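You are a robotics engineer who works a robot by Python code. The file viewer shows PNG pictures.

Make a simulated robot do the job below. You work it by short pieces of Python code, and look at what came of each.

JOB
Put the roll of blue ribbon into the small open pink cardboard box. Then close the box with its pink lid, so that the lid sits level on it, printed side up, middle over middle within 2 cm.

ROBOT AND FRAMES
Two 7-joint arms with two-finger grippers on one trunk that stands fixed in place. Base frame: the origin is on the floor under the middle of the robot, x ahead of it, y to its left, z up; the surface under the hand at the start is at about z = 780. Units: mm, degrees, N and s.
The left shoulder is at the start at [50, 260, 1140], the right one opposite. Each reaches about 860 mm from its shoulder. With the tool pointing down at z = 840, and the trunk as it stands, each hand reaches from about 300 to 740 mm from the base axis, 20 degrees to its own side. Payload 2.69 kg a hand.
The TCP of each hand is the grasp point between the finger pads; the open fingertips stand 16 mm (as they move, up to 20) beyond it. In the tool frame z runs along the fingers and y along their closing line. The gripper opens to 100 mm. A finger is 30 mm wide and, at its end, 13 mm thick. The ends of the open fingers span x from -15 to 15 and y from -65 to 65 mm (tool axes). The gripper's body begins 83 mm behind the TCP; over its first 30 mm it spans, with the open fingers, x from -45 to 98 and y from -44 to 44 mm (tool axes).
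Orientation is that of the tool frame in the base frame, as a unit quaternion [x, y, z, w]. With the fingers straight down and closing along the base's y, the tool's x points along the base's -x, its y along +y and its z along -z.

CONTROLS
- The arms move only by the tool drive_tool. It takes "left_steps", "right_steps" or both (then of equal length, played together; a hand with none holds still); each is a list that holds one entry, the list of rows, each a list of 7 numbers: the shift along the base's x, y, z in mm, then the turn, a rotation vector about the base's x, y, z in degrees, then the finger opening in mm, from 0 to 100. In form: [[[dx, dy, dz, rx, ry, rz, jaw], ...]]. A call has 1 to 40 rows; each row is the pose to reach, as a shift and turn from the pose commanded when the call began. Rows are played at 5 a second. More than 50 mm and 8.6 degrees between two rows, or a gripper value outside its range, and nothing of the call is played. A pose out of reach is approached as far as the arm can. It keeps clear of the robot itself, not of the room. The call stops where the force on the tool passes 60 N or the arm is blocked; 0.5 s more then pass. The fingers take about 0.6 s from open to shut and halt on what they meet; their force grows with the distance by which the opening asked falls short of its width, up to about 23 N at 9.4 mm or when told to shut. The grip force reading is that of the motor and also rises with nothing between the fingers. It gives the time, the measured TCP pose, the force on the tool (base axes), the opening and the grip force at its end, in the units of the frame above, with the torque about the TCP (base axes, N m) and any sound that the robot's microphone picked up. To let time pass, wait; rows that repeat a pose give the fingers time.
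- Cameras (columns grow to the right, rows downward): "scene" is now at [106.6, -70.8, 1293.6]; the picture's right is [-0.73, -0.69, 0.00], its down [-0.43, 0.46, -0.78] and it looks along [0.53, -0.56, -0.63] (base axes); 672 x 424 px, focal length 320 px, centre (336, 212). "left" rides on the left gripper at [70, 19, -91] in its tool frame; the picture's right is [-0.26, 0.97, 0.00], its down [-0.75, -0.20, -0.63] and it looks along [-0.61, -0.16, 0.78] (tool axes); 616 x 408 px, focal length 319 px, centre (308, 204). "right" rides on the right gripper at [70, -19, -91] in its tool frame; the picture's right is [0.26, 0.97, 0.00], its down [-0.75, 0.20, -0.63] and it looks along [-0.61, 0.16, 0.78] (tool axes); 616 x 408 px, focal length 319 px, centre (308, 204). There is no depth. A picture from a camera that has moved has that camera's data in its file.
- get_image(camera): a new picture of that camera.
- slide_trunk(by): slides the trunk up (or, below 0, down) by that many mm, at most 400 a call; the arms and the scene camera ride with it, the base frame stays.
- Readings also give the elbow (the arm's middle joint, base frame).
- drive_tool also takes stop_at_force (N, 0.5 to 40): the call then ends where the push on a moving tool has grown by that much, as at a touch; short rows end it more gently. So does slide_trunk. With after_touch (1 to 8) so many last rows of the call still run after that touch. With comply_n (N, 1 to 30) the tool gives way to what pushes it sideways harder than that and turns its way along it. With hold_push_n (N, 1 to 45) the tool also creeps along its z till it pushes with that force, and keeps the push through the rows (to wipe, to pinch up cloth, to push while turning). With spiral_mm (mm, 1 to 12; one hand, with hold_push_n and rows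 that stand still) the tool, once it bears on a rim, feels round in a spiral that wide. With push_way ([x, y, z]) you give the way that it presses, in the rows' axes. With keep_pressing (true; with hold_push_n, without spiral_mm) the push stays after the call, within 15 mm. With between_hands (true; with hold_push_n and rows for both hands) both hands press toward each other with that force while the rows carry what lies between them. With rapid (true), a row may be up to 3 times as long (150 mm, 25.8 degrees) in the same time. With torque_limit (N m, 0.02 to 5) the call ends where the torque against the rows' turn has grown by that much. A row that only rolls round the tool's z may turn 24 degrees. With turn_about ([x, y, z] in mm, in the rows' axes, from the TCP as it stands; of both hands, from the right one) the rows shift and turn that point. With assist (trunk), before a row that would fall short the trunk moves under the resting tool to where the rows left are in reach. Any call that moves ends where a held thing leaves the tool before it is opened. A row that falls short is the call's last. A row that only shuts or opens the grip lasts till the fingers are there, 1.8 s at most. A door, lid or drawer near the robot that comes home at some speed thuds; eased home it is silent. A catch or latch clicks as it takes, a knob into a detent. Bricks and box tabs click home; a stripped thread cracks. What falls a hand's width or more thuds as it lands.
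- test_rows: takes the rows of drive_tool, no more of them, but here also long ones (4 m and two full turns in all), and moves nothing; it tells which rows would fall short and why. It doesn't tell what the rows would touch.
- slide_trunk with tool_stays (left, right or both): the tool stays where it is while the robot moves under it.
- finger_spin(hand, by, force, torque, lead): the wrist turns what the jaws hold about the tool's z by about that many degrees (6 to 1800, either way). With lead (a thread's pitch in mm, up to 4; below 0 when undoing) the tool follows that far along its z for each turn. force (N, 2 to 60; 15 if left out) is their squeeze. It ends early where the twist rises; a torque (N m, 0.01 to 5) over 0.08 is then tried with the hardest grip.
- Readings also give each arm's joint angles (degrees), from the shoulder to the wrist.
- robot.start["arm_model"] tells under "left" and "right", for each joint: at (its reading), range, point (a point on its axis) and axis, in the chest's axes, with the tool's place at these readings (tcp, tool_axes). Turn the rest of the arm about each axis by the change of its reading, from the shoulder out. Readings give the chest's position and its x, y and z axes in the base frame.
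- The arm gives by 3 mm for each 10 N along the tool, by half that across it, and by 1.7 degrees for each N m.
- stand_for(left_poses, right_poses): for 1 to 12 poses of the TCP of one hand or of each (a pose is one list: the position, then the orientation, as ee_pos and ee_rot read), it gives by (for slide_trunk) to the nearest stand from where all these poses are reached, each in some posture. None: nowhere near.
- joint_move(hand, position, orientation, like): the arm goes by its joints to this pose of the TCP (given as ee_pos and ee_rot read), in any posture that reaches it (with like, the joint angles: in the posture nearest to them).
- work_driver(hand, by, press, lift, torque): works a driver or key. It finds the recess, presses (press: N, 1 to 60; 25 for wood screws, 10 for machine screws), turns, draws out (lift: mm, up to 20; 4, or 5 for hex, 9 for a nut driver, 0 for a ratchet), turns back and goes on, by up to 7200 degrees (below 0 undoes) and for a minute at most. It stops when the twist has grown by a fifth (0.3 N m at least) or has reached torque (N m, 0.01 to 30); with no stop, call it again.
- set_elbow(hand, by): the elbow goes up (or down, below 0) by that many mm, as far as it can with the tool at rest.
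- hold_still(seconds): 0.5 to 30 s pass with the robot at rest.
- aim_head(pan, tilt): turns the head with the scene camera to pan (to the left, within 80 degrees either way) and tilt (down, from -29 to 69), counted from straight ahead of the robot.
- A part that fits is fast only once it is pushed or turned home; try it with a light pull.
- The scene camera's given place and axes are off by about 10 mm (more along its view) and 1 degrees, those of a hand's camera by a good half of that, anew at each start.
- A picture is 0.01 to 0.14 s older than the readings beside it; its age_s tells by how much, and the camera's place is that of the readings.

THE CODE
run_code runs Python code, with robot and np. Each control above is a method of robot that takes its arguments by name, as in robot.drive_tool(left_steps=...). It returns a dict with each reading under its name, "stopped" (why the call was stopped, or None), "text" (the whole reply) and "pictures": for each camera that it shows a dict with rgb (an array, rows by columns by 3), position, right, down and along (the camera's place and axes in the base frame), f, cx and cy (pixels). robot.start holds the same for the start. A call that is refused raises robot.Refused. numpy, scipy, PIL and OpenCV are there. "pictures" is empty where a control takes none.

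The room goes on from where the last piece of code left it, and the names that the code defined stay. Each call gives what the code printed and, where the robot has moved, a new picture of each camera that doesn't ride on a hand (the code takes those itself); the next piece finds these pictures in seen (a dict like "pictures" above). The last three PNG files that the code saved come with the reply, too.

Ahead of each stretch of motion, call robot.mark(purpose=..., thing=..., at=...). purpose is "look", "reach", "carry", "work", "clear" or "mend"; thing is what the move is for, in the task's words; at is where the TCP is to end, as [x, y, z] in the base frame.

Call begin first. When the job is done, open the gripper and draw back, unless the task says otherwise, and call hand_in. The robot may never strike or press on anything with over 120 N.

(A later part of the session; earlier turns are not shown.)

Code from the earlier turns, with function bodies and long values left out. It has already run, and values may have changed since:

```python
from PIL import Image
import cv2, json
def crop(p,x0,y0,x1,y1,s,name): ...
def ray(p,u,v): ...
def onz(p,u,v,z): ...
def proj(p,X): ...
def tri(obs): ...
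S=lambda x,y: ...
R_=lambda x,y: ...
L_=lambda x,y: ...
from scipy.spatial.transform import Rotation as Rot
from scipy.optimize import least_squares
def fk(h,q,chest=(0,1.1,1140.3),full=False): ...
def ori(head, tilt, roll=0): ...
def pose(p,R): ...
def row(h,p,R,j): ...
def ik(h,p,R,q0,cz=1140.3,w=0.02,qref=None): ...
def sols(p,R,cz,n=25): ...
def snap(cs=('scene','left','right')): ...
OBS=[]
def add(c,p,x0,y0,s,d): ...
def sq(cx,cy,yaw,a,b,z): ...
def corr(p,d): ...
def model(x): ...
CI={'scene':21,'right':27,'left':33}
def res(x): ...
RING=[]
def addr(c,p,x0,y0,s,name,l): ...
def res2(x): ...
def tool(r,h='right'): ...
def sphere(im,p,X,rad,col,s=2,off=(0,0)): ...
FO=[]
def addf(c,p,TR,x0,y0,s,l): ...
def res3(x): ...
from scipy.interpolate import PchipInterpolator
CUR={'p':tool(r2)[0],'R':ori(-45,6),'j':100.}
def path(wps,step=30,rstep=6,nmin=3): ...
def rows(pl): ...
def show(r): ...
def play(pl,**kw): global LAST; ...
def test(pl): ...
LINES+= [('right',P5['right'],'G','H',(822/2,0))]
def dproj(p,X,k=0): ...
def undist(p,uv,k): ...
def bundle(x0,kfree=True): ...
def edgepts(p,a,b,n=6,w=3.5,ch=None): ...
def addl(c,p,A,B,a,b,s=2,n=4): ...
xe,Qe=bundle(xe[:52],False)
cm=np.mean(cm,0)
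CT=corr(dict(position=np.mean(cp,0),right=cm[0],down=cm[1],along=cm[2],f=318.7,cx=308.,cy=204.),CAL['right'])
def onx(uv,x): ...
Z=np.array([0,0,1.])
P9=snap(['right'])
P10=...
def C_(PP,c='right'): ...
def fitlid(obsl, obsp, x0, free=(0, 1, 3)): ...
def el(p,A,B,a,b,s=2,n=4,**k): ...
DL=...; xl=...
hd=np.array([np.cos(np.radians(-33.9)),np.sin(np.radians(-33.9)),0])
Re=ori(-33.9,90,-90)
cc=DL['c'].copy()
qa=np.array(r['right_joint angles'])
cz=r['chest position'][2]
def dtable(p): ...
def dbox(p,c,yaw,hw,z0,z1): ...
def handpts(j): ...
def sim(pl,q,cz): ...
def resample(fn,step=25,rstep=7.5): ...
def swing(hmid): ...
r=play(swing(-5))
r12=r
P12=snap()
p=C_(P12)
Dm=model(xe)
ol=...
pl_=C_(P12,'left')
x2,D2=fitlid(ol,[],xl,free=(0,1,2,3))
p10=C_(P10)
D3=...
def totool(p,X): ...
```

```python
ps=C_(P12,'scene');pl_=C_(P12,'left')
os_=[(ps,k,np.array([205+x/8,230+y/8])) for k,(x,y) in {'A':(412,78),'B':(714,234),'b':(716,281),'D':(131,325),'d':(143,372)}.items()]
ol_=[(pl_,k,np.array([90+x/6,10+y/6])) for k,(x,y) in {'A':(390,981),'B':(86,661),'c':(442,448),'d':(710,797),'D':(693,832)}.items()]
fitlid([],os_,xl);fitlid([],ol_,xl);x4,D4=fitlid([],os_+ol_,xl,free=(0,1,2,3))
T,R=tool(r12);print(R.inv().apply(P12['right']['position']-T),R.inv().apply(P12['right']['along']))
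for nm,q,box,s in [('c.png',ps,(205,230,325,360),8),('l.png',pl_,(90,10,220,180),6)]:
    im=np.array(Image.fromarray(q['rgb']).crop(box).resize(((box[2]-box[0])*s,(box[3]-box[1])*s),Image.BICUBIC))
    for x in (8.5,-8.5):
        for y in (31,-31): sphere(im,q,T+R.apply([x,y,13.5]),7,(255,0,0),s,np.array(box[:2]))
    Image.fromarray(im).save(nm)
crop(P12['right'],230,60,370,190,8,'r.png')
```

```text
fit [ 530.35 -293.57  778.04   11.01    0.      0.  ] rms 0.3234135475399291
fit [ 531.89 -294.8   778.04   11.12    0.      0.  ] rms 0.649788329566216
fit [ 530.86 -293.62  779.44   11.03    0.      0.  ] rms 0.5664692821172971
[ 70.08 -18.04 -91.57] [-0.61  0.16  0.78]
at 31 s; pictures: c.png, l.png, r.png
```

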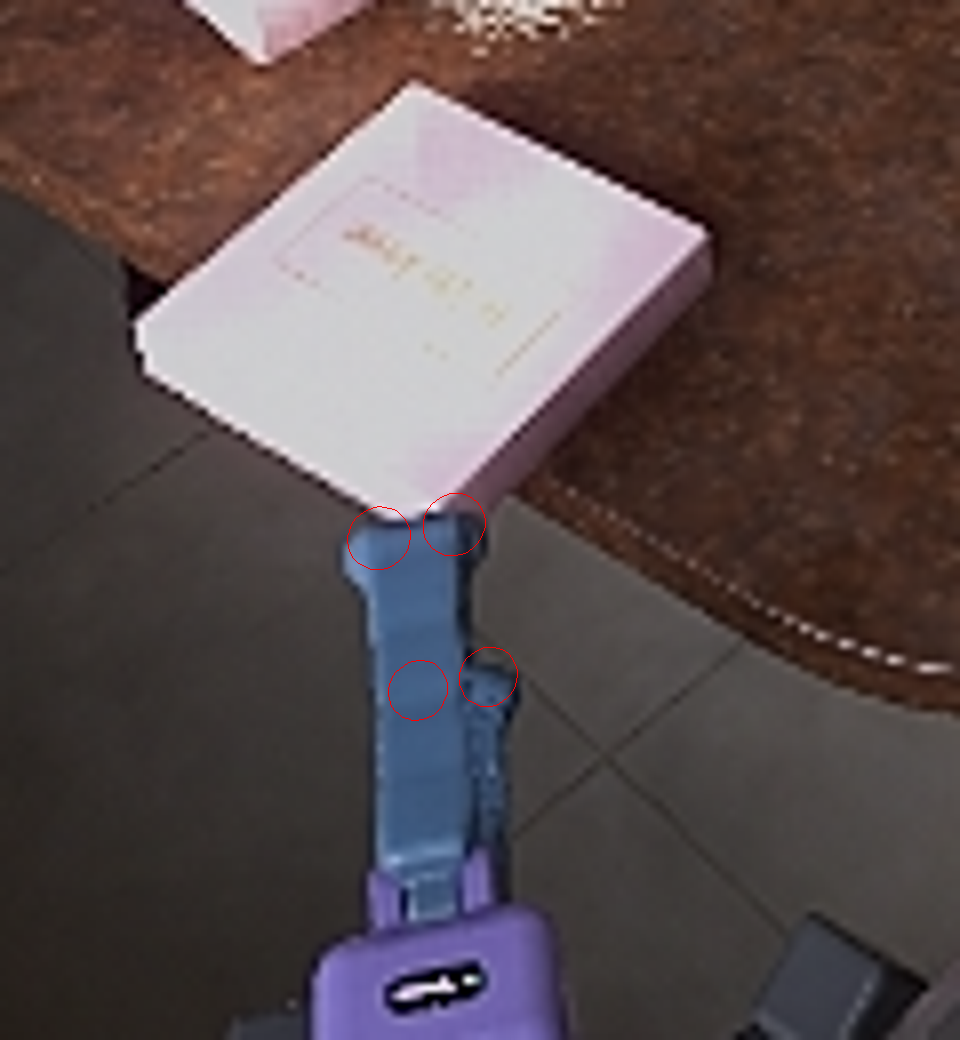

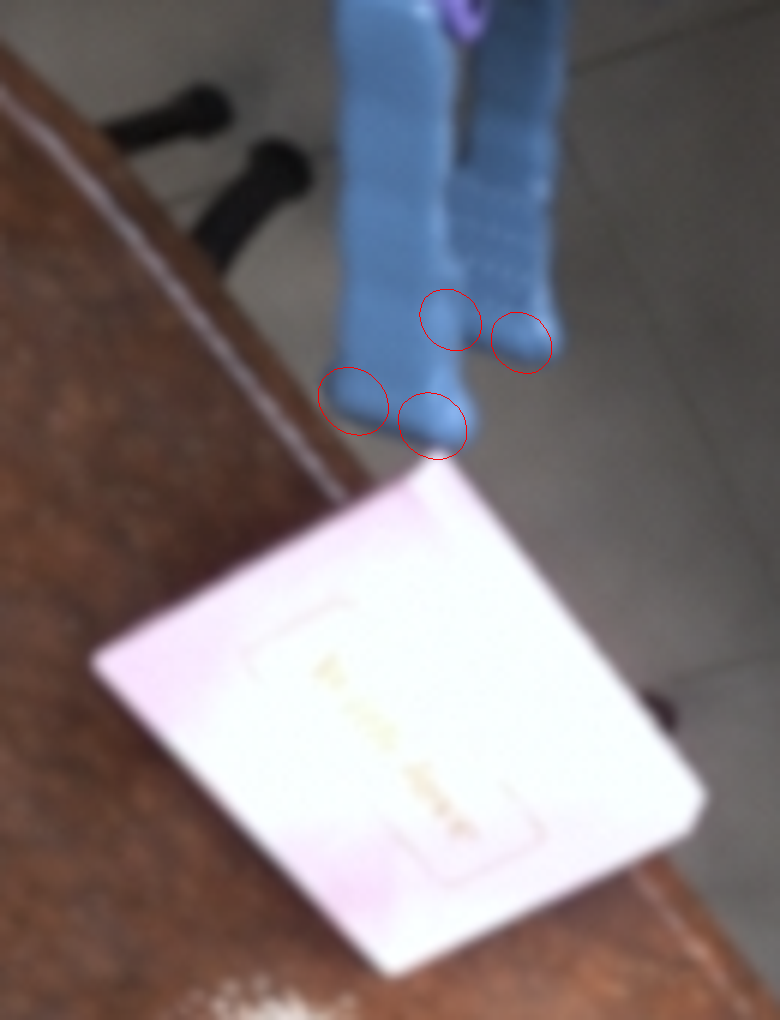

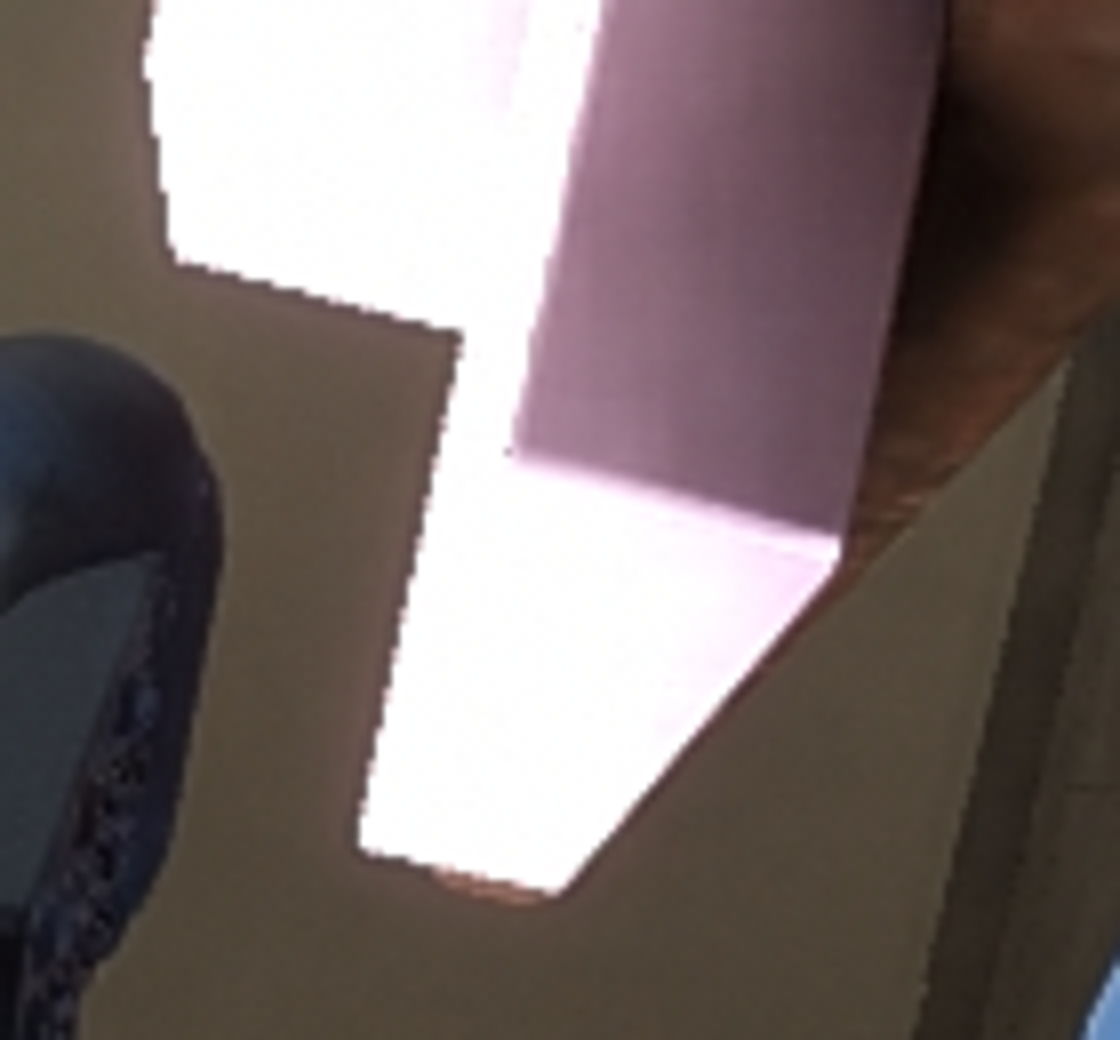

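```python
model0=model
def model(x):
    D=model0(x)
    if len(x)>54:
        for n,v in zip('ABCD',sq(*x[52:55],x[4],x[5],x[0]+x[6])):D[n+'2']=v
        for n,v in zip('abcd',sq(*x[52:55],x[4],x[5],x[0])):D[n+'2']=v
    return D
add('scene',P12['scene'],205,230,8,{'A2':(412,78),'B2':(714,234),'b2':(716,281),'D2':(131,325),'d2':(143,372)})
add('left',P12['left'],90,10,6,{'A2':(390,981),'B2':(86,661),'c2':(442,448),'d2':(710,797),'D2':(693,832)})
add('left',P10['left'],40,110,6,{'B2':(105,310),'A2':(503,660),'c2':(526,52),'d2':(882,446)})
p=P12['right']
addl('right',p,'b2','c2',(675,235),(716,15));addl('right',p,'D2','d2',(560,335),(592,343),n=2);addl('right',p,'c2','d2',(610,332),(660,270),n=3);addl('right',p,'A2','D2',(573,220),(553,315),n=3);addl('right',p,'H','h',(515,188),(565,201),n=2);addl('right',p,'G','H',(498,145),(502,175),n=2)
addl('right',p,'C2','c2',(600,236),(660,253),n=2)
p=P10['right']
addl('right',p,'B2','C2',(331,15),(333,175));addl('right',p,'A2','B2',(510,245),(770,308));addl('right',p,'A2','D2',(960,325),(1175,25))
p=P9['right']
addl('right',p,'B','C',(338,15),(338,135));addl('right',p,'A','B',(370,168),(930,316));addl('right',p,'A','D',(1120,110),(1180,22),n=2)
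def bundle(x0):
    pics=[]
    for o in OBS+RING+LINES:
        if not any(o[1] is p for p in pics): pics.append(o[1])
    cam={id(o[1]):o[0] for o in OBS+RING+LINES}
    def cams(x): return {id(p):corr(p,x[CI[cam[id(p)]]:CI[cam[id(p)]]+6]+x[55+6*i:61+6*i]) for i,p in enumerate(pics)}
    def f(x):
        D=model(x);Q=cams(x);r=[]
        for c,p,k,uv in OBS: r+=list((proj(Q[id(p)],D[k])-uv)/.45)
        for c,p,a,b,uv in LINES:
            o,d=ray(Q[id(p)],*uv);n=np.cross(D[a]-o,D[b]-o);r.append(319*(n@d)/np.linalg.norm(n)/.6)
        cx,cy,ro,ri,h=x[39:44]
        for c,p,n,uv in RING:
            q=Q[id(p)]
            if n=='ctr': r+=list((proj(q,[cx,cy,x[0]+h])-uv)/.5);continue
            z=x[0]+(h if n in('top','hole') else 0);rr=ro if n in('top','bot') else ri
            r.append((np.linalg.norm(onz(q,*uv,z)[:2]-[cx,cy])-rr)/.5)
        a,yp,zp,yd,zd=x[44:49]
        for c,p,(T,R),n,sx,sy,uv in FO:
            v=[sx*a,sy*yp,zp] if n=='p' else [sx*a,sy*yd,zd]
            r+=list((proj(corr(p,x[CI[c]:CI[c]+6]),T+R.apply(v))-uv)/2.5)
        for c in CI:
            s=1 if c=='scene' else .6
            r+=list(x[CI[c]:CI[c]+3]/(7*s))+list(x[CI[c]+3:CI[c]+6]/(.7*s))
        r.append((x[0]-780)/3);r+=list(x[49:52]/1e-3)
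        r+=list((x[55:].reshape(-1,6)/[.8,.8,.8,.08,.08,.08]).ravel())
        return np.array(r)
    xx=np.zeros(55+6*len(pics));xx[:len(x0)]=x0
    s=least_squares(f,xx,x_scale='jac',max_nfev=8);x=s.x;sd=np.sqrt(np.diag(np.linalg.inv(s.jac.T@s.jac)))
    print(x[:13],sd[:13],x[39:49],x[52:55],x[21:39].reshape(3,6),sd[21:39].reshape(3,6),sep='\n');print('cost',2*s.cost,len(s.fun)-len(x))
    for p,d in zip(pics,x[55:].reshape(-1,6)): print(cam[id(p)],d)
    return x,cams(x)
xf,Qf=bundle(np.r_[xe[:52],531,-293.6,11])
CAL={c:xf[CI[c]:CI[c]+6].copy() for c in CI};ZT=xf[0];Dm=model(xf)
CT=corr(dict(position=np.array([70,-19,-91.]),right=cm[0],down=cm[1],along=cm[2],f=318.7,cx=308.,cy=204.),CAL['right']);print(CT)
p=Qf[id(P12['right'])]
print(totool(p,Dm['C2']),totool(p,Dm['c2']),R.inv().apply(Dm['c2']-T))
```

```text
[ 779.24  548.54 -385.68   11.12  107.2   107.39   19.08  701.22 -369.12
    0.27   99.87   99.81   60.87]
[0.75 0.59 0.41 0.12 0.23 0.24 0.23 0.69 0.47 0.12 0.35 0.28 0.26]
[ 551.1  -628.65   33.21   18.92   16.92   10.31   42.64  -20.82   50.78
    5.95]
[ 531.28 -295.34   11.39]
[[ 0.49 -6.65 -5.37 -0.48  0.66 -0.6 ]
 [-0.6   5.58  4.27 -0.14 -0.3  -0.45]
 [-0.57 -2.24 -3.57  0.03 -0.36 -0.09]]
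[[1.83 1.63 1.64 0.12 0.14 0.12]
 [0.34 0.55 0.87 0.07 0.07 0.1 ]
 [0.43 0.75 1.27 0.1  0.1  0.11]]
cost 295.8310345224644 325
scene [-0.24 -0.07 -0.07 -0.01 -0.02 -0.02]
right [-0.37 -0.06 -0.6  -0.01 -0.05  0.03]
left [-0.11  0.41  0.37 -0.04  0.02 -0.04]
scene [-0.02  0.03 -0.16 -0.01 -0.    0.02]
right [-1.38 -0.41 -0.44  0.04 -0.1  -0.05]
left [ 0.46 -0.33  0.21 -0.02 -0.02 -0.02]
right [-0.19 -0.19  0.53  0.01  0.02 -0.02]
right [ 1.28 -0.68 -0.25  0.05  0.02 -0.02]
right [-0.59  0.91 -0.33  0.01  0.03 -0.01]
right [-0.51 -0.5  -1.39 -0.05 -0.01  0.02]
right [ 0.76 -0.13  0.31  0.01 -0.03  0.02]
scene [ 0.11 -0.14  0.17  0.02  0.02 -0.02]
left [-0.51 -0.55  0.36  0.05 -0.01  0.01]
left [-0.07 -0.27  0.19  0.02 -0.    0.04]
right [ 0.42  0.51  0.97 -0.04  0.03  0.02]
right [-0.09  0.87  0.76 -0.03  0.06  0.02]
right [-0.61  0.66 -0.07 -0.01 -0.01 -0.02]
right [-0.69 -0.19 -0.56  0.02 -0.01 -0.  ]
{'position': array([ 63.06, -17.78, -91.2 ]), 'right': array([0.26, 0.97, 0.01]), 'down': array([-0.75,  0.21, -0.63]), 'along': array([-0.61,  0.16,  0.78]), 'f': 318.7, 'cx': 308.0, 'cy': 204.0}
[ 5.36 -9.72 38.95] [ 5.32  9.36 38.99] [ 4.37 10.47 38.55]
at 31 s; pictures: none, as the robot has not moved
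```

```python
def f(v): return np.r_[proj(CT,[v[0],-v[1],v[2]])-np.array([470,249])/2,proj(CT,[v[0],v[1],v[2]])-np.array([803,329])/2,(v[1]-31)*2,(v[0]-9)*2]
print('tip sphere',least_squares(f,[9,31,13]).x)
pgl=CUR['p']+Re.apply([4.8,0,37.5])
print(pgl)
r=play(path([(pgl,Re,36)],step=12));r13=r
P13=snap()
Image.fromarray(P13['right']['rgb']).resize((1232,816),Image.BICUBIC).save('right.png')
crop(P13['scene'],205,230,325,360,8,'c.png');crop(P13['left'],90,10,220,180,6,'l.png')
```

```text
tip sphere [ 9.79 31.02 10.89]
[ 465.42 -254.93  788.3 ]
stopped None t 32.2
  ee_pos [465.8, -254.8, 789.1];  ee_rot [-0.334, 0.624, -0.623, 0.332];  wrist_force [0.5, 0.2, 0.3];  torque [0.02, 0.01, 0.0];  finger_gap 37.5;  finger_force 0.1;  joint angles [29.5, 32.4, -84.6, 97.3, -50.3, -105.1, 19.4];  elbow [191.6, -420.7, 909.0]; chest [-1.1, 0.3, 1159.0]
["right joints allow a turn about the tool's z of: [160.0, -200.0]"]
at 32 s; pictures: scene, right.png, c.png, l.png
```

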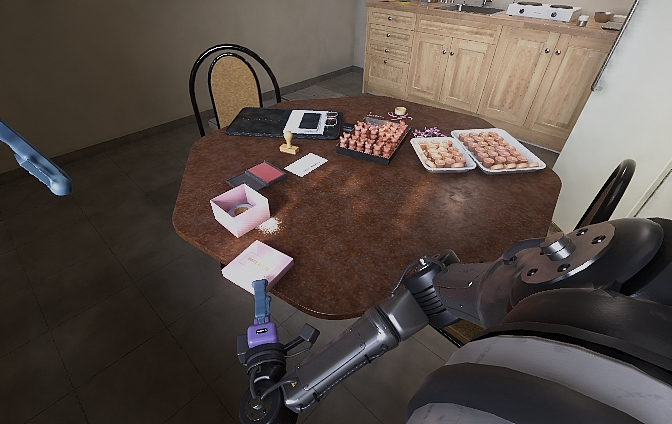

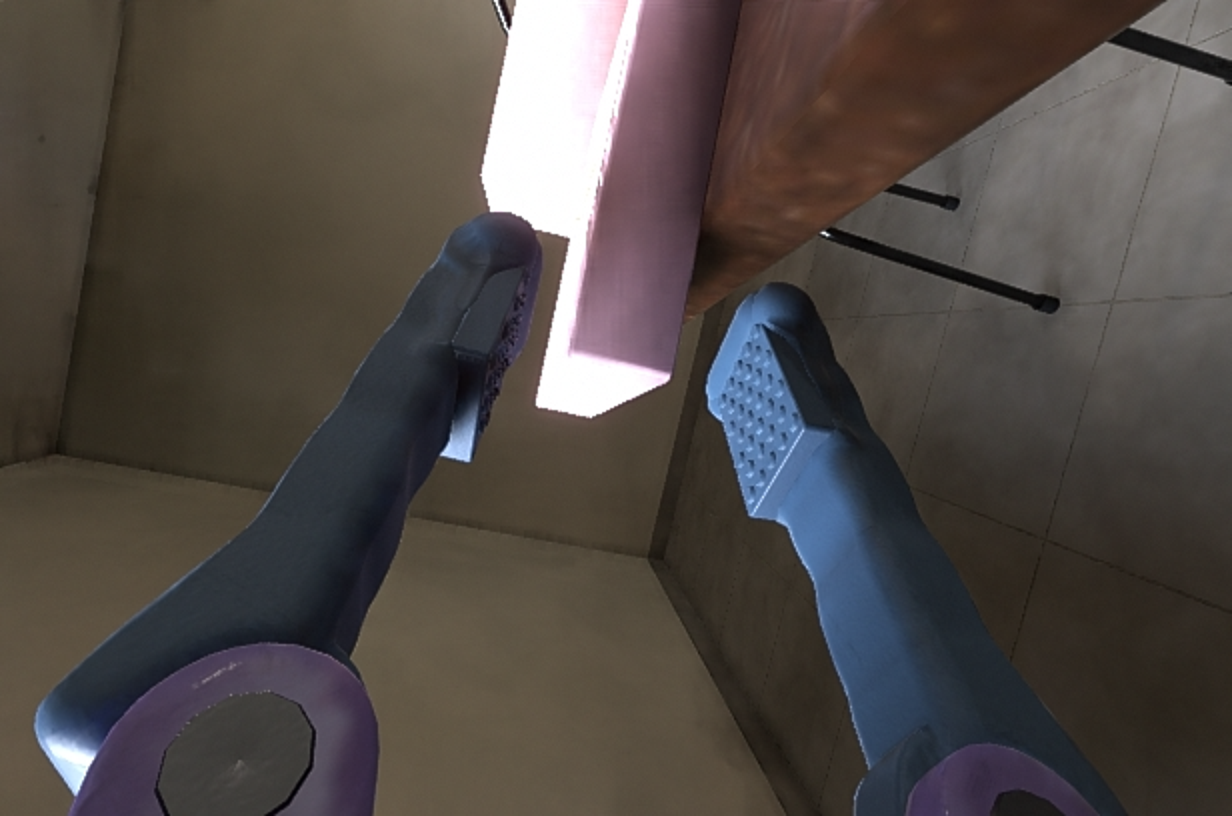

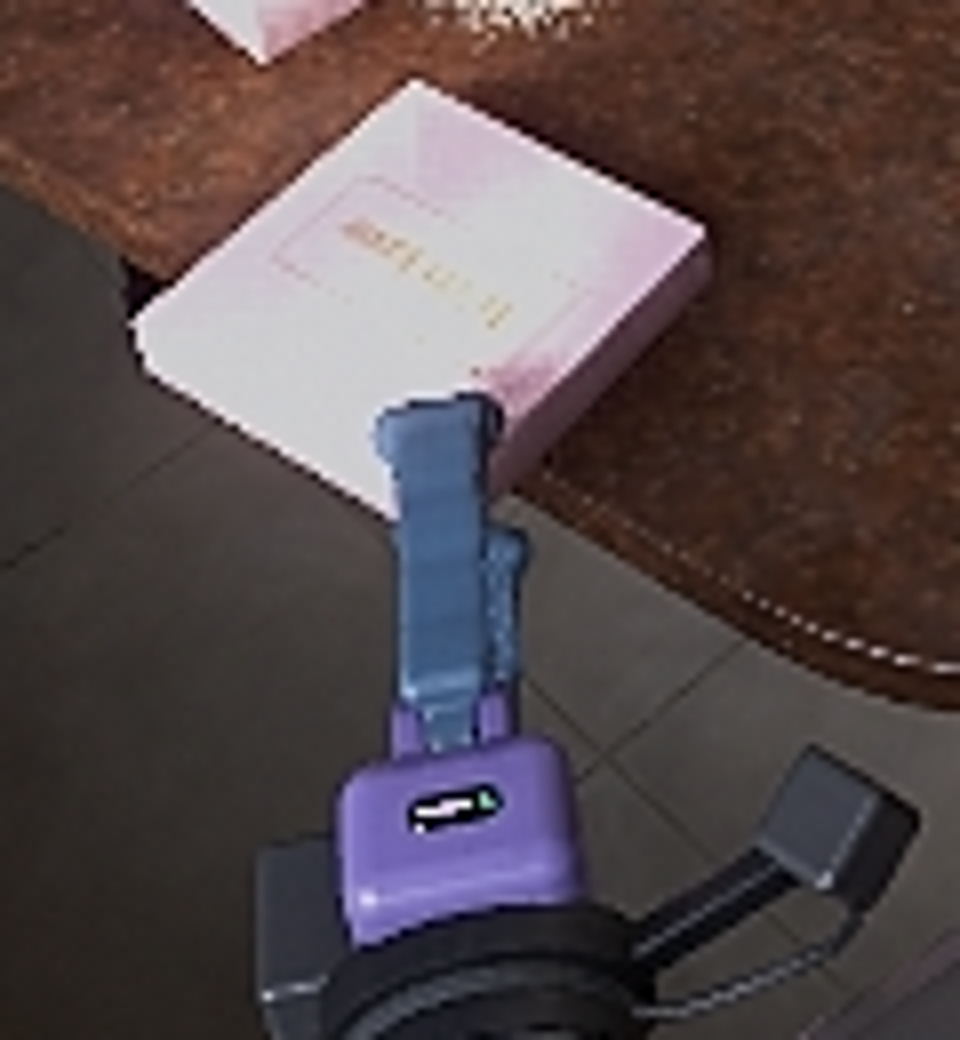

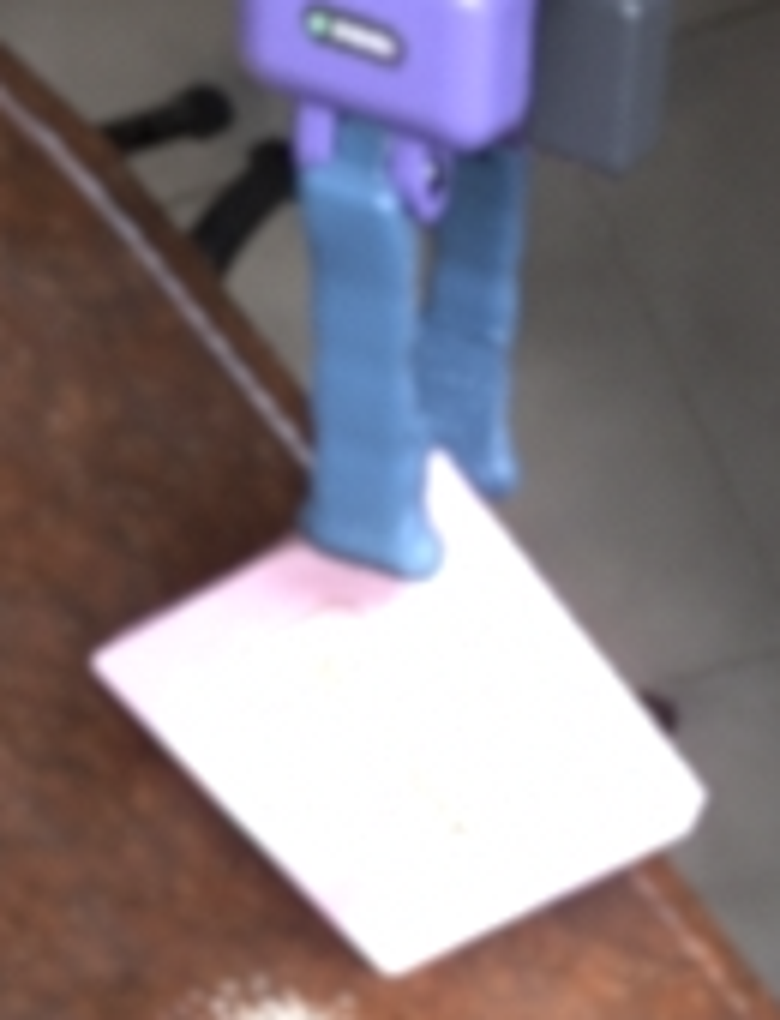

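```python
print(onx((571/2,353/2),.5),onx((670/2,378/2),.5))
p1=pgl+hd*1.8
r=play([(p1,Re,30),(p1,Re,25),(p1,Re,21),(p1,Re,17),(p1,Re,11)]);r14=r
P14=snap()
Image.fromarray(P14['right']['rgb']).resize((1232,816),Image.BICUBIC).save('right.png')
crop(P14['scene'],205,230,325,360,8,'c.png');crop(P14['left'],90,10,220,180,6,'l.png')
```

```text
[ 0.5  -9.94  0.41] [ 0.5   8.04 -0.39]
stopped None t 33.4
  ee_pos [466.9, -255.3, 789.9];  ee_rot [-0.335, 0.624, -0.623, 0.333];  wrist_force [0.1, -0.3, 0.6];  torque [-0.02, 0.05, 0.01];  finger_gap 20.2;  finger_force 21.3;  joint angles [28.2, 32.3, -82.7, 97.1, -51.5, -103.9, 18.7];  elbow [187.5, -417.1, 905.5]; chest [-1.1, 0.3, 1159.4]
["right joints allow a turn about the tool's z of: [160.0, -200.0]"]
at 33 s; pictures: scene, right.png, c.png, l.png
```

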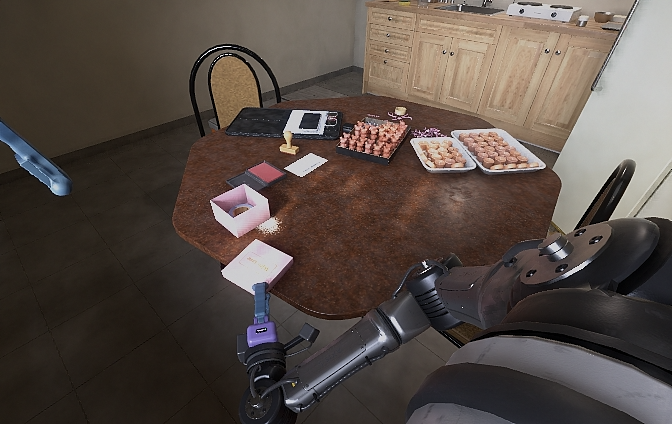

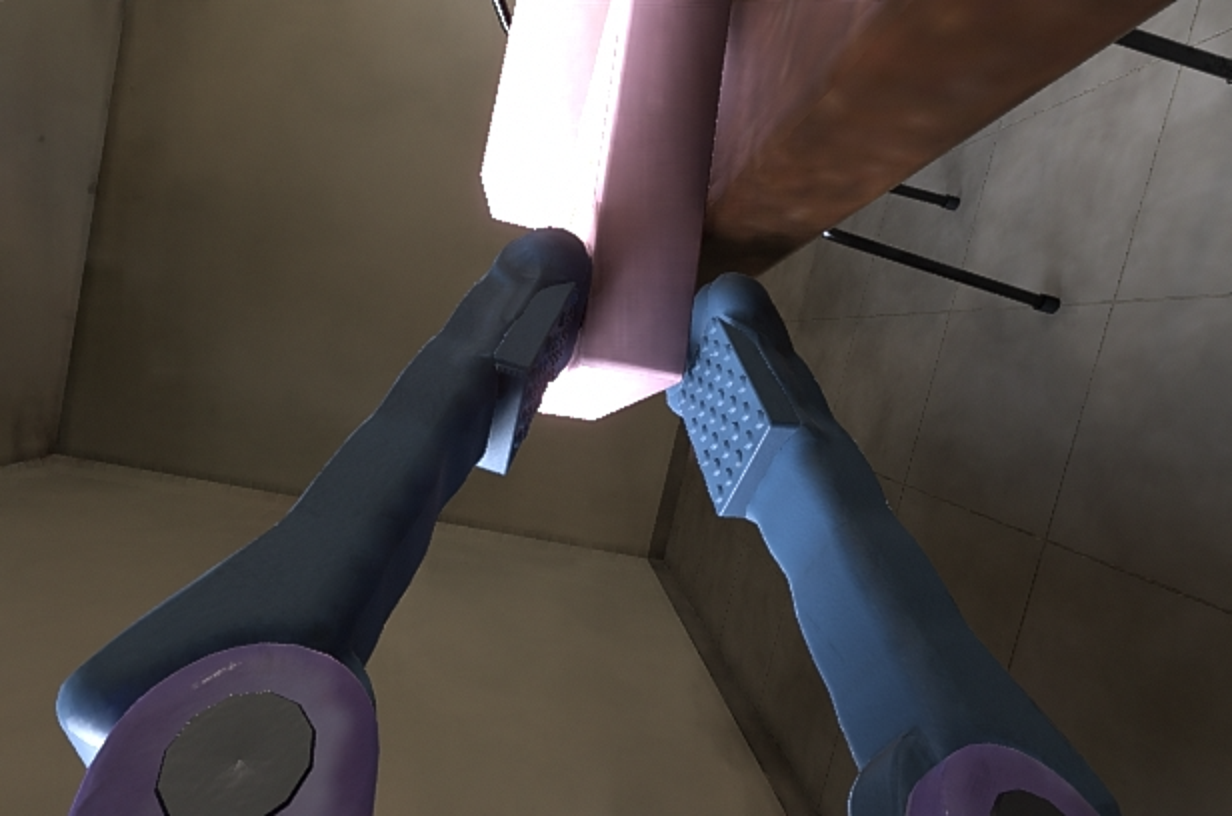

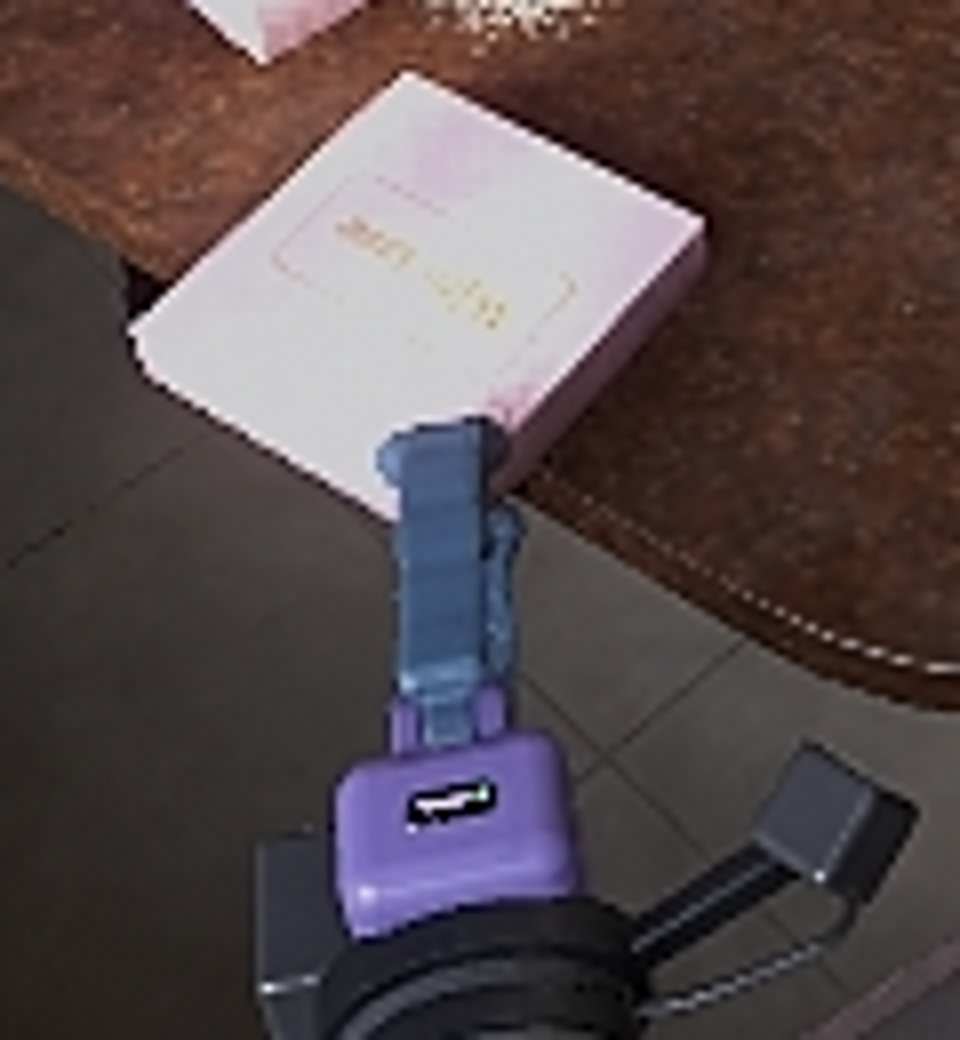

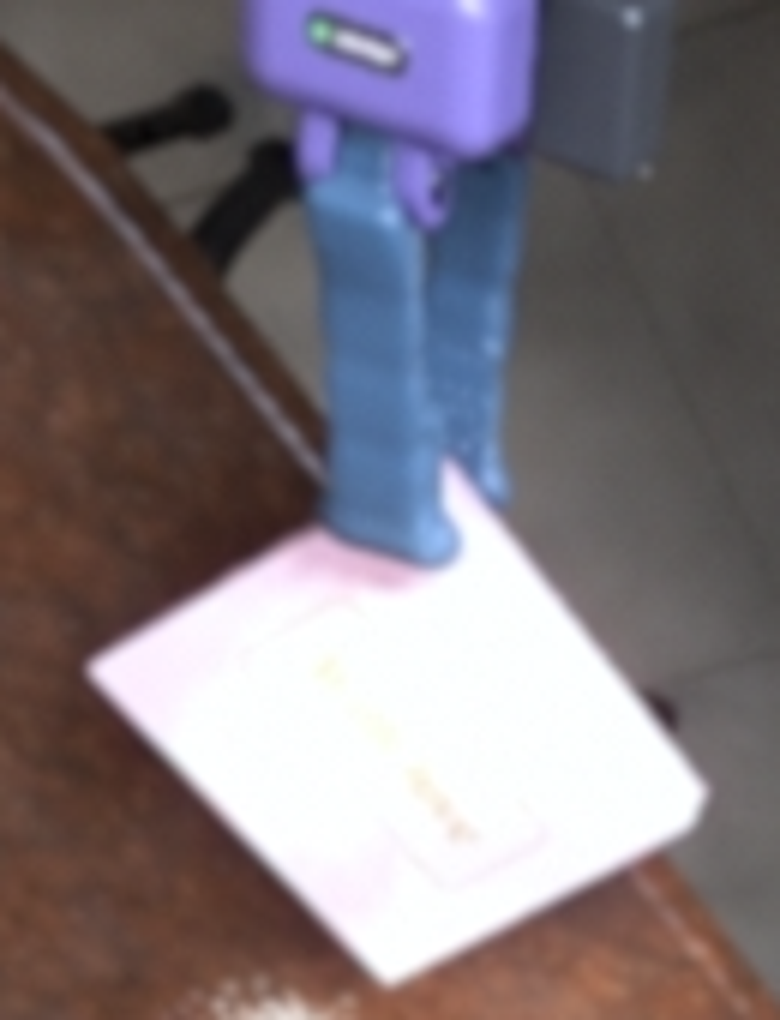

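```python
robot.mark(purpose='carry',thing='pink lid',at=[652,-320,866])
r=play(path([(p1+4*hd+32*Z,Re,11)],step=16));r15=r
P15=snap()
Image.fromarray(P15['right']['rgb']).resize((1232,816),Image.BICUBIC).save('right.png')
crop(P15['scene'],195,215,315,345,8,'c.png');crop(P15['left'],75,10,205,190,6,'l.png')
```

```text
stopped None t 34.8
  ee_pos [469.6, -258.1, 821.8];  ee_rot [-0.335, 0.624, -0.623, 0.332];  wrist_force [-0.1, -0.6, -1.1];  torque [0.0, 0.05, 0.02];  finger_gap 20.2;  finger_force 21.2;  joint angles [24.1, 33.7, -74.6, 103.3, -54.9, -101.3, 11.4];  elbow [172.4, -424.8, 899.6]; chest [-1.1, 0.3, 1159.2]
["right joints allow a turn about the tool's z of: [170.0, -190.0]"]
at 35 s; pictures: scene, right.png, c.png, l.png
```

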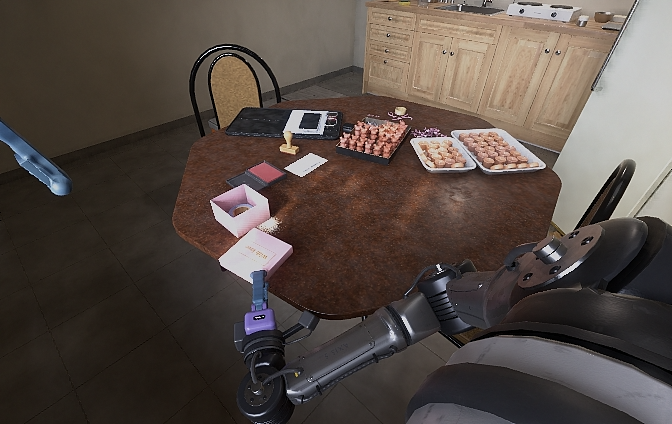

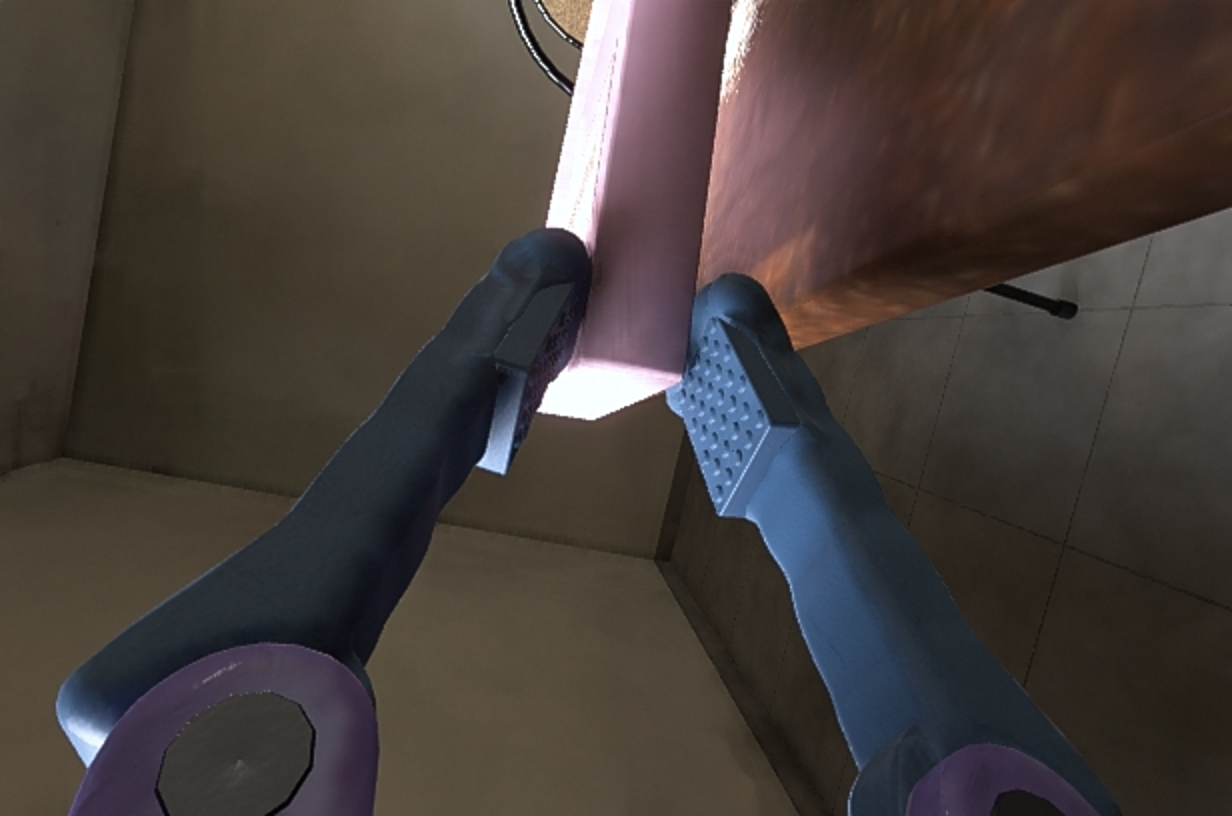

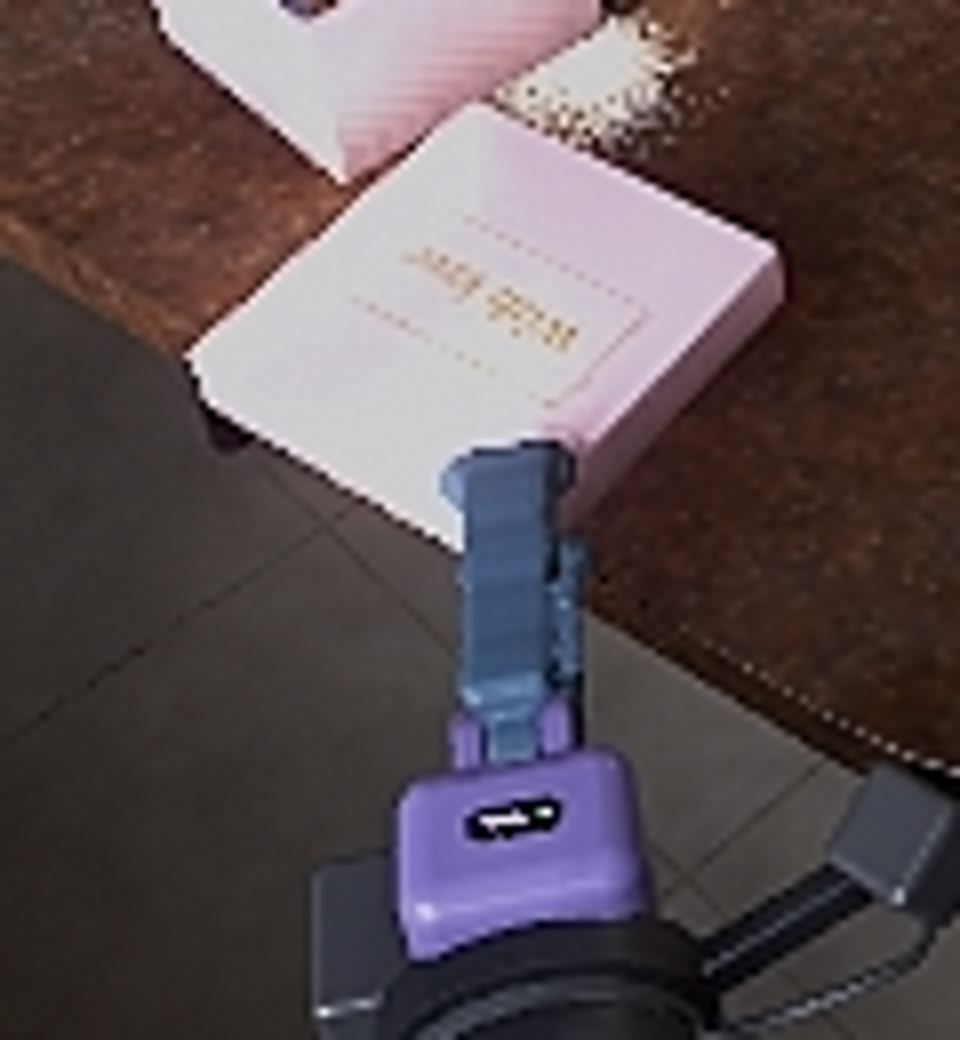

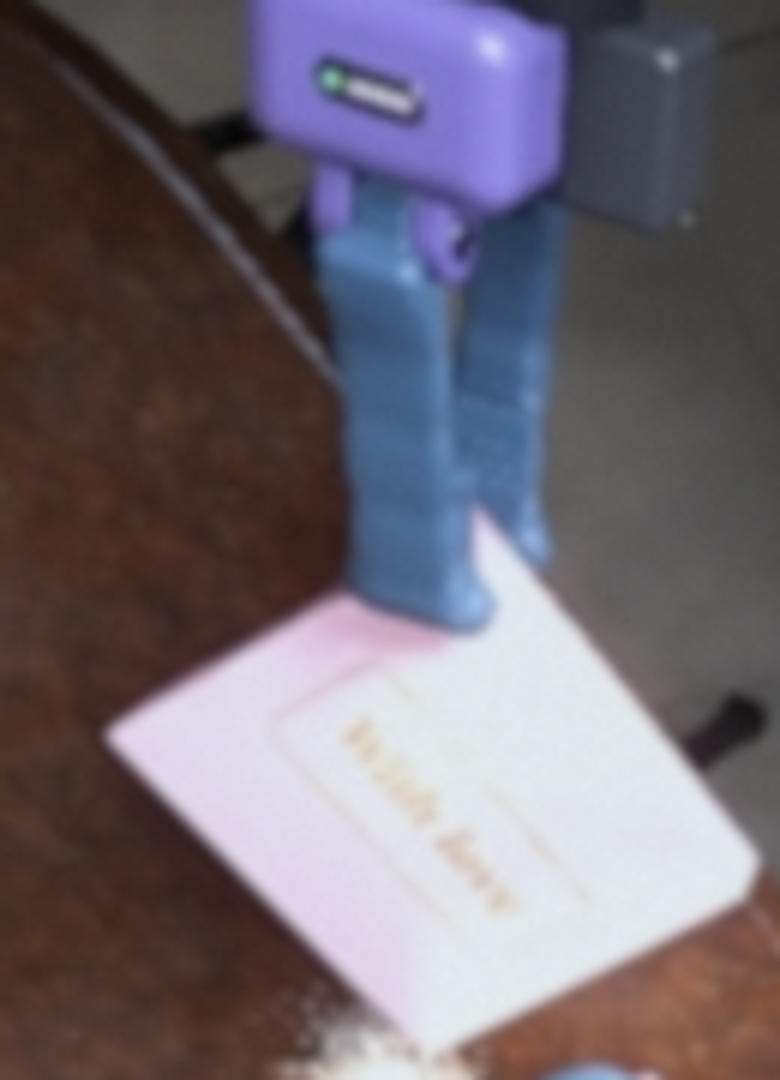

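```python
LH=18.6
def lidpts(t,R):
    D={}
    for n,(i,j) in zip('ABCD',[(1,-1),(-1,-1),(-1,1),(1,1)]):
        D[n]=t+R.apply([i*53.6,j*53.6,LH]);D[n.lower()]=t+R.apply([i*53.6,j*53.6,0])
    return D
def fit6(obsl,obsp,t0,R0):
    def f(y):
        D=lidpts(t0+y[:3],Rot.from_rotvec(np.radians(y[3:]))*R0);r=[]
        for p,k,uv in obsp: r+=list((proj(p,D[k])-uv)/1.)
        for p,a,b,uv in obsl:
            o,d=ray(p,*uv);n=np.cross(D[a]-o,D[b]-o);r.append(p['f']*(n@d)/np.linalg.norm(n))
        return np.array(r)
    s=least_squares(f,np.zeros(6));t=t0+s.x[:3];R=Rot.from_rotvec(np.radians(s.x[3:]))*R0
    print('lid',t,'yaw,pitch,roll',R.as_euler('ZYX',degrees=True),'rms',np.sqrt(np.mean(s.fun**2)),'sd',np.sqrt(np.diag(np.linalg.inv(s.jac.T@s.jac))));return t,R
def handcam(r,PP):
    # tool pose as the mean of the TCP reading and the camera's reading
    T,R=tool(r);T=(T+PP['right']['position']-R.apply([70,-19,-91.]))/2
    q=dict(PP['right']);q['position']=T+R.apply(CT['position'])
    for k in('right','down','along'): q[k]=R.apply(CT[k])
    return T,R,q
T,R,p=handcam(r15,P15)
def lidedges(p): return el(p,'b','c',(700,260),(716,120),n=3)+el(p,'A','D',(549,215),(570,110),n=3)+el(p,'D','d',(550,413),(585,419),n=2)+el(p,'c','d',(605,415),(660,390),n=3)+el(p,'C','c',(595,365),(665,376),n=2)+el(p,'B','C',(599,205),(629,30),n=3)
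ps=C_(P15,'scene');pl_=C_(P15,'left')
op=[(ps,k,np.array([195+x/8,215+y/8])) for k,(x,y) in {'A':(469,97),'B':(783,246),'b':(786,297),'D':(184,357),'d':(201,402)}.items()]+[(pl_,k,np.array([75+x/6,10+y/6])) for k,(x,y) in {'A':(428,1054),'B':(100,735),'c':(477,503),'d':(763,862),'D':(746,903)}.items()]
t0=np.array([535,-298,812.]);R0=Rot.from_euler('z',11,degrees=True)
fit6(lidedges(p),[],t0,R0);fit6([],op,t0,R0);tl,Rlid=fit6(lidedges(p),op,t0,R0)
tLT=R.inv().apply(tl-T);RLT=R.inv()*Rlid
print(lidpts(tLT,RLT))
print(proj(CT,[9.8,-17,9.6])*2,proj(CT,[9.8,17,9.6])*2)
```

```text
lid [ 528.   -299.64  817.46] yaw,pitch,roll [12.26 -2.48 -4.06] rms 1.1263372564700427 sd [1.88 0.31 0.32 0.58 0.27 0.27]
lid [ 533.23 -296.72  815.17] yaw,pitch,roll [11.09  0.56 -2.68] rms 0.41128897387563707 sd [1.18 1.33 1.99 1.17 1.56 0.78]
lid [ 533.65 -298.89  816.59] yaw,pitch,roll [12.75 -2.63 -4.24] rms 1.325124299285467 sd [0.58 0.27 0.24 0.48 0.24 0.23]
{'A': array([ -3.72, -20.33, 150.36]), 'a': array([ -3.45,  -1.81, 152.01]), 'B': array([ 73.89, -14.95,  76.62]), 'b': array([74.16,  3.58, 78.26]), 'C': array([-0.04, -7.01, -0.61]), 'c': array([ 0.24, 11.52,  1.03]), 'D': array([-77.65, -12.4 ,  73.14]), 'd': array([-77.38,   6.13,  74.78])}
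[546.33 271.43] [729.65 316.36]
at 35 s; pictures: none, as the robot has not moved
```

```python
def overlay(p,box,s,name,Ds=(),pts=(),edges=None):
    im=np.array(Image.fromarray(p['rgb']).crop(box).resize(((box[2]-box[0])*s,(box[3]-box[1])*s),Image.BICUBIC));o=np.array(box[:2])
    for D,es,col in Ds:
        for a,b in es.split():
            A,B=[tuple(int(v) for v in ((proj(p,D[k])-o)*s).round()) for k in(a,b)];cv2.line(im,A,B,col,1)
    for uv in pts: cv2.circle(im,tuple(int(v) for v in((uv-o)*s).round()),3,(255,0,0),-1)
    Image.fromarray(im).save(name)
LE='AB BC CD DA bc cd Bb Cc Dd'
E_=lidedges(p)
overlay(p,(240,0,400,220),5,'o.png',[(lidpts(tl,Rlid),LE,(0,255,0))],[e[3] for e in E_])
crop(P15['right'],240,0,400,220,5,'o2.png')
E2=[e for e in E_ if e[1:3]!=('B','C')]
fit6(E2,[],t0,R0);tl,Rlid=fit6(E2,op,t0,R0)
```

```text
lid [ 468.81 -303.97  826.  ] yaw,pitch,roll [ 8.73  4.64 -3.45] rms 0.7614672622550713 sd [11.61  0.81  1.53  0.72  1.29  0.67]
lid [ 534.25 -298.92  816.29] yaw,pitch,roll [12.79 -3.   -4.19] rms 1.2661348541773576 sd [0.61 0.28 0.26 0.58 0.29 0.23]
at 35 s; pictures: o.png, o2.png
```

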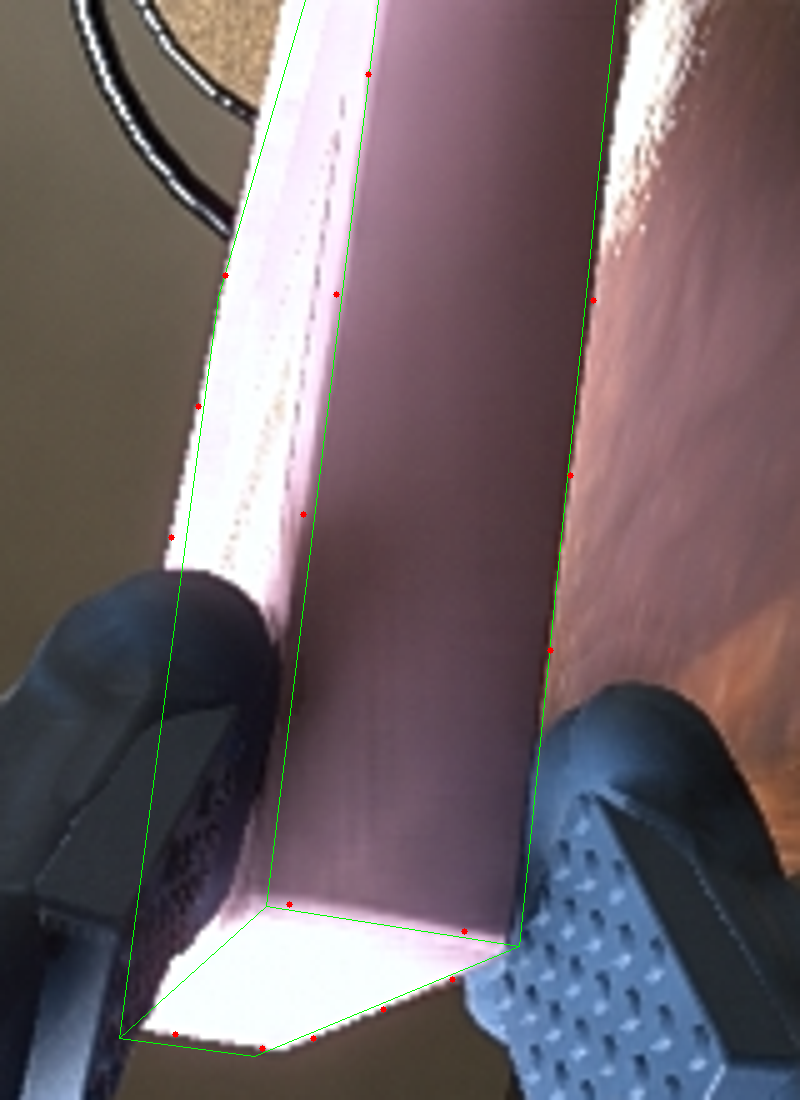

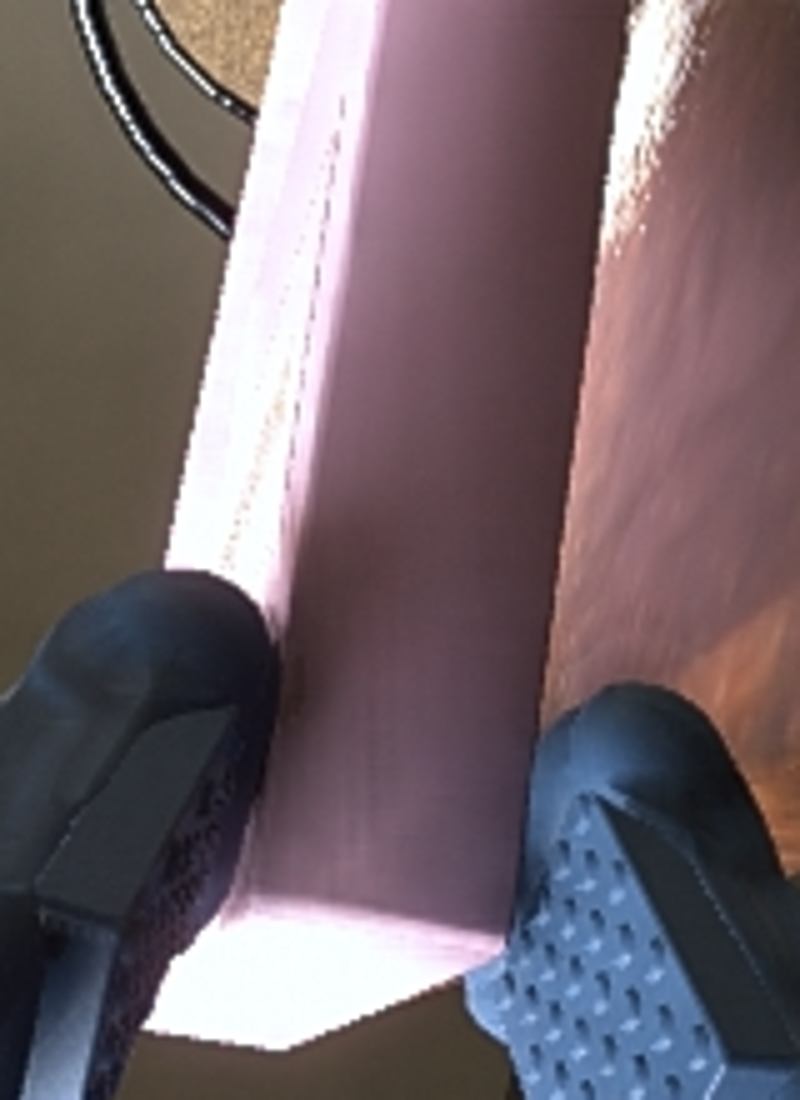

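```python
E2=[e for e in E_ if e[1:3]!=('A','D')]
fit6(E2,[],t0,R0);tl,Rlid=fit6(E2,op+op,t0,R0)
tLT=R.inv().apply(tl-T);RLT=R.inv()*Rlid
print(lidpts(tLT,RLT))
BC=np.array([xf[7],xf[8],0]);BY=xf[9];ZR=xf[0]+xf[12];print(BC,BY,ZR)
```

```text
lid [ 529.13 -300.24  814.32] yaw,pitch,roll [11.81  0.49 -3.43] rms 0.3915919346597739 sd [1.96 0.35 0.84 0.64 0.81 0.3 ]
lid [ 534.58 -299.47  813.25] yaw,pitch,roll [12.02  0.35 -2.92] rms 0.8864263876310504 sd [0.44 0.28 0.51 0.45 0.5  0.24]
{'A': array([ -3.36, -13.04, 152.71]), 'a': array([ -2.67,   5.54, 153.37]), 'B': array([ 73.41, -13.21,  77.88]), 'b': array([74.09,  5.36, 78.54]), 'C': array([-1.31, -7.74,  1.21]), 'c': array([-0.63, 10.84,  1.87]), 'D': array([-78.08,  -7.57,  76.04]), 'd': array([-77.39,  11.01,  76.7 ])}
[ 701.22 -369.12    0.  ] 0.27330162821022363 840.1173449225572
at 35 s; pictures: none, as the robot has not moved
```

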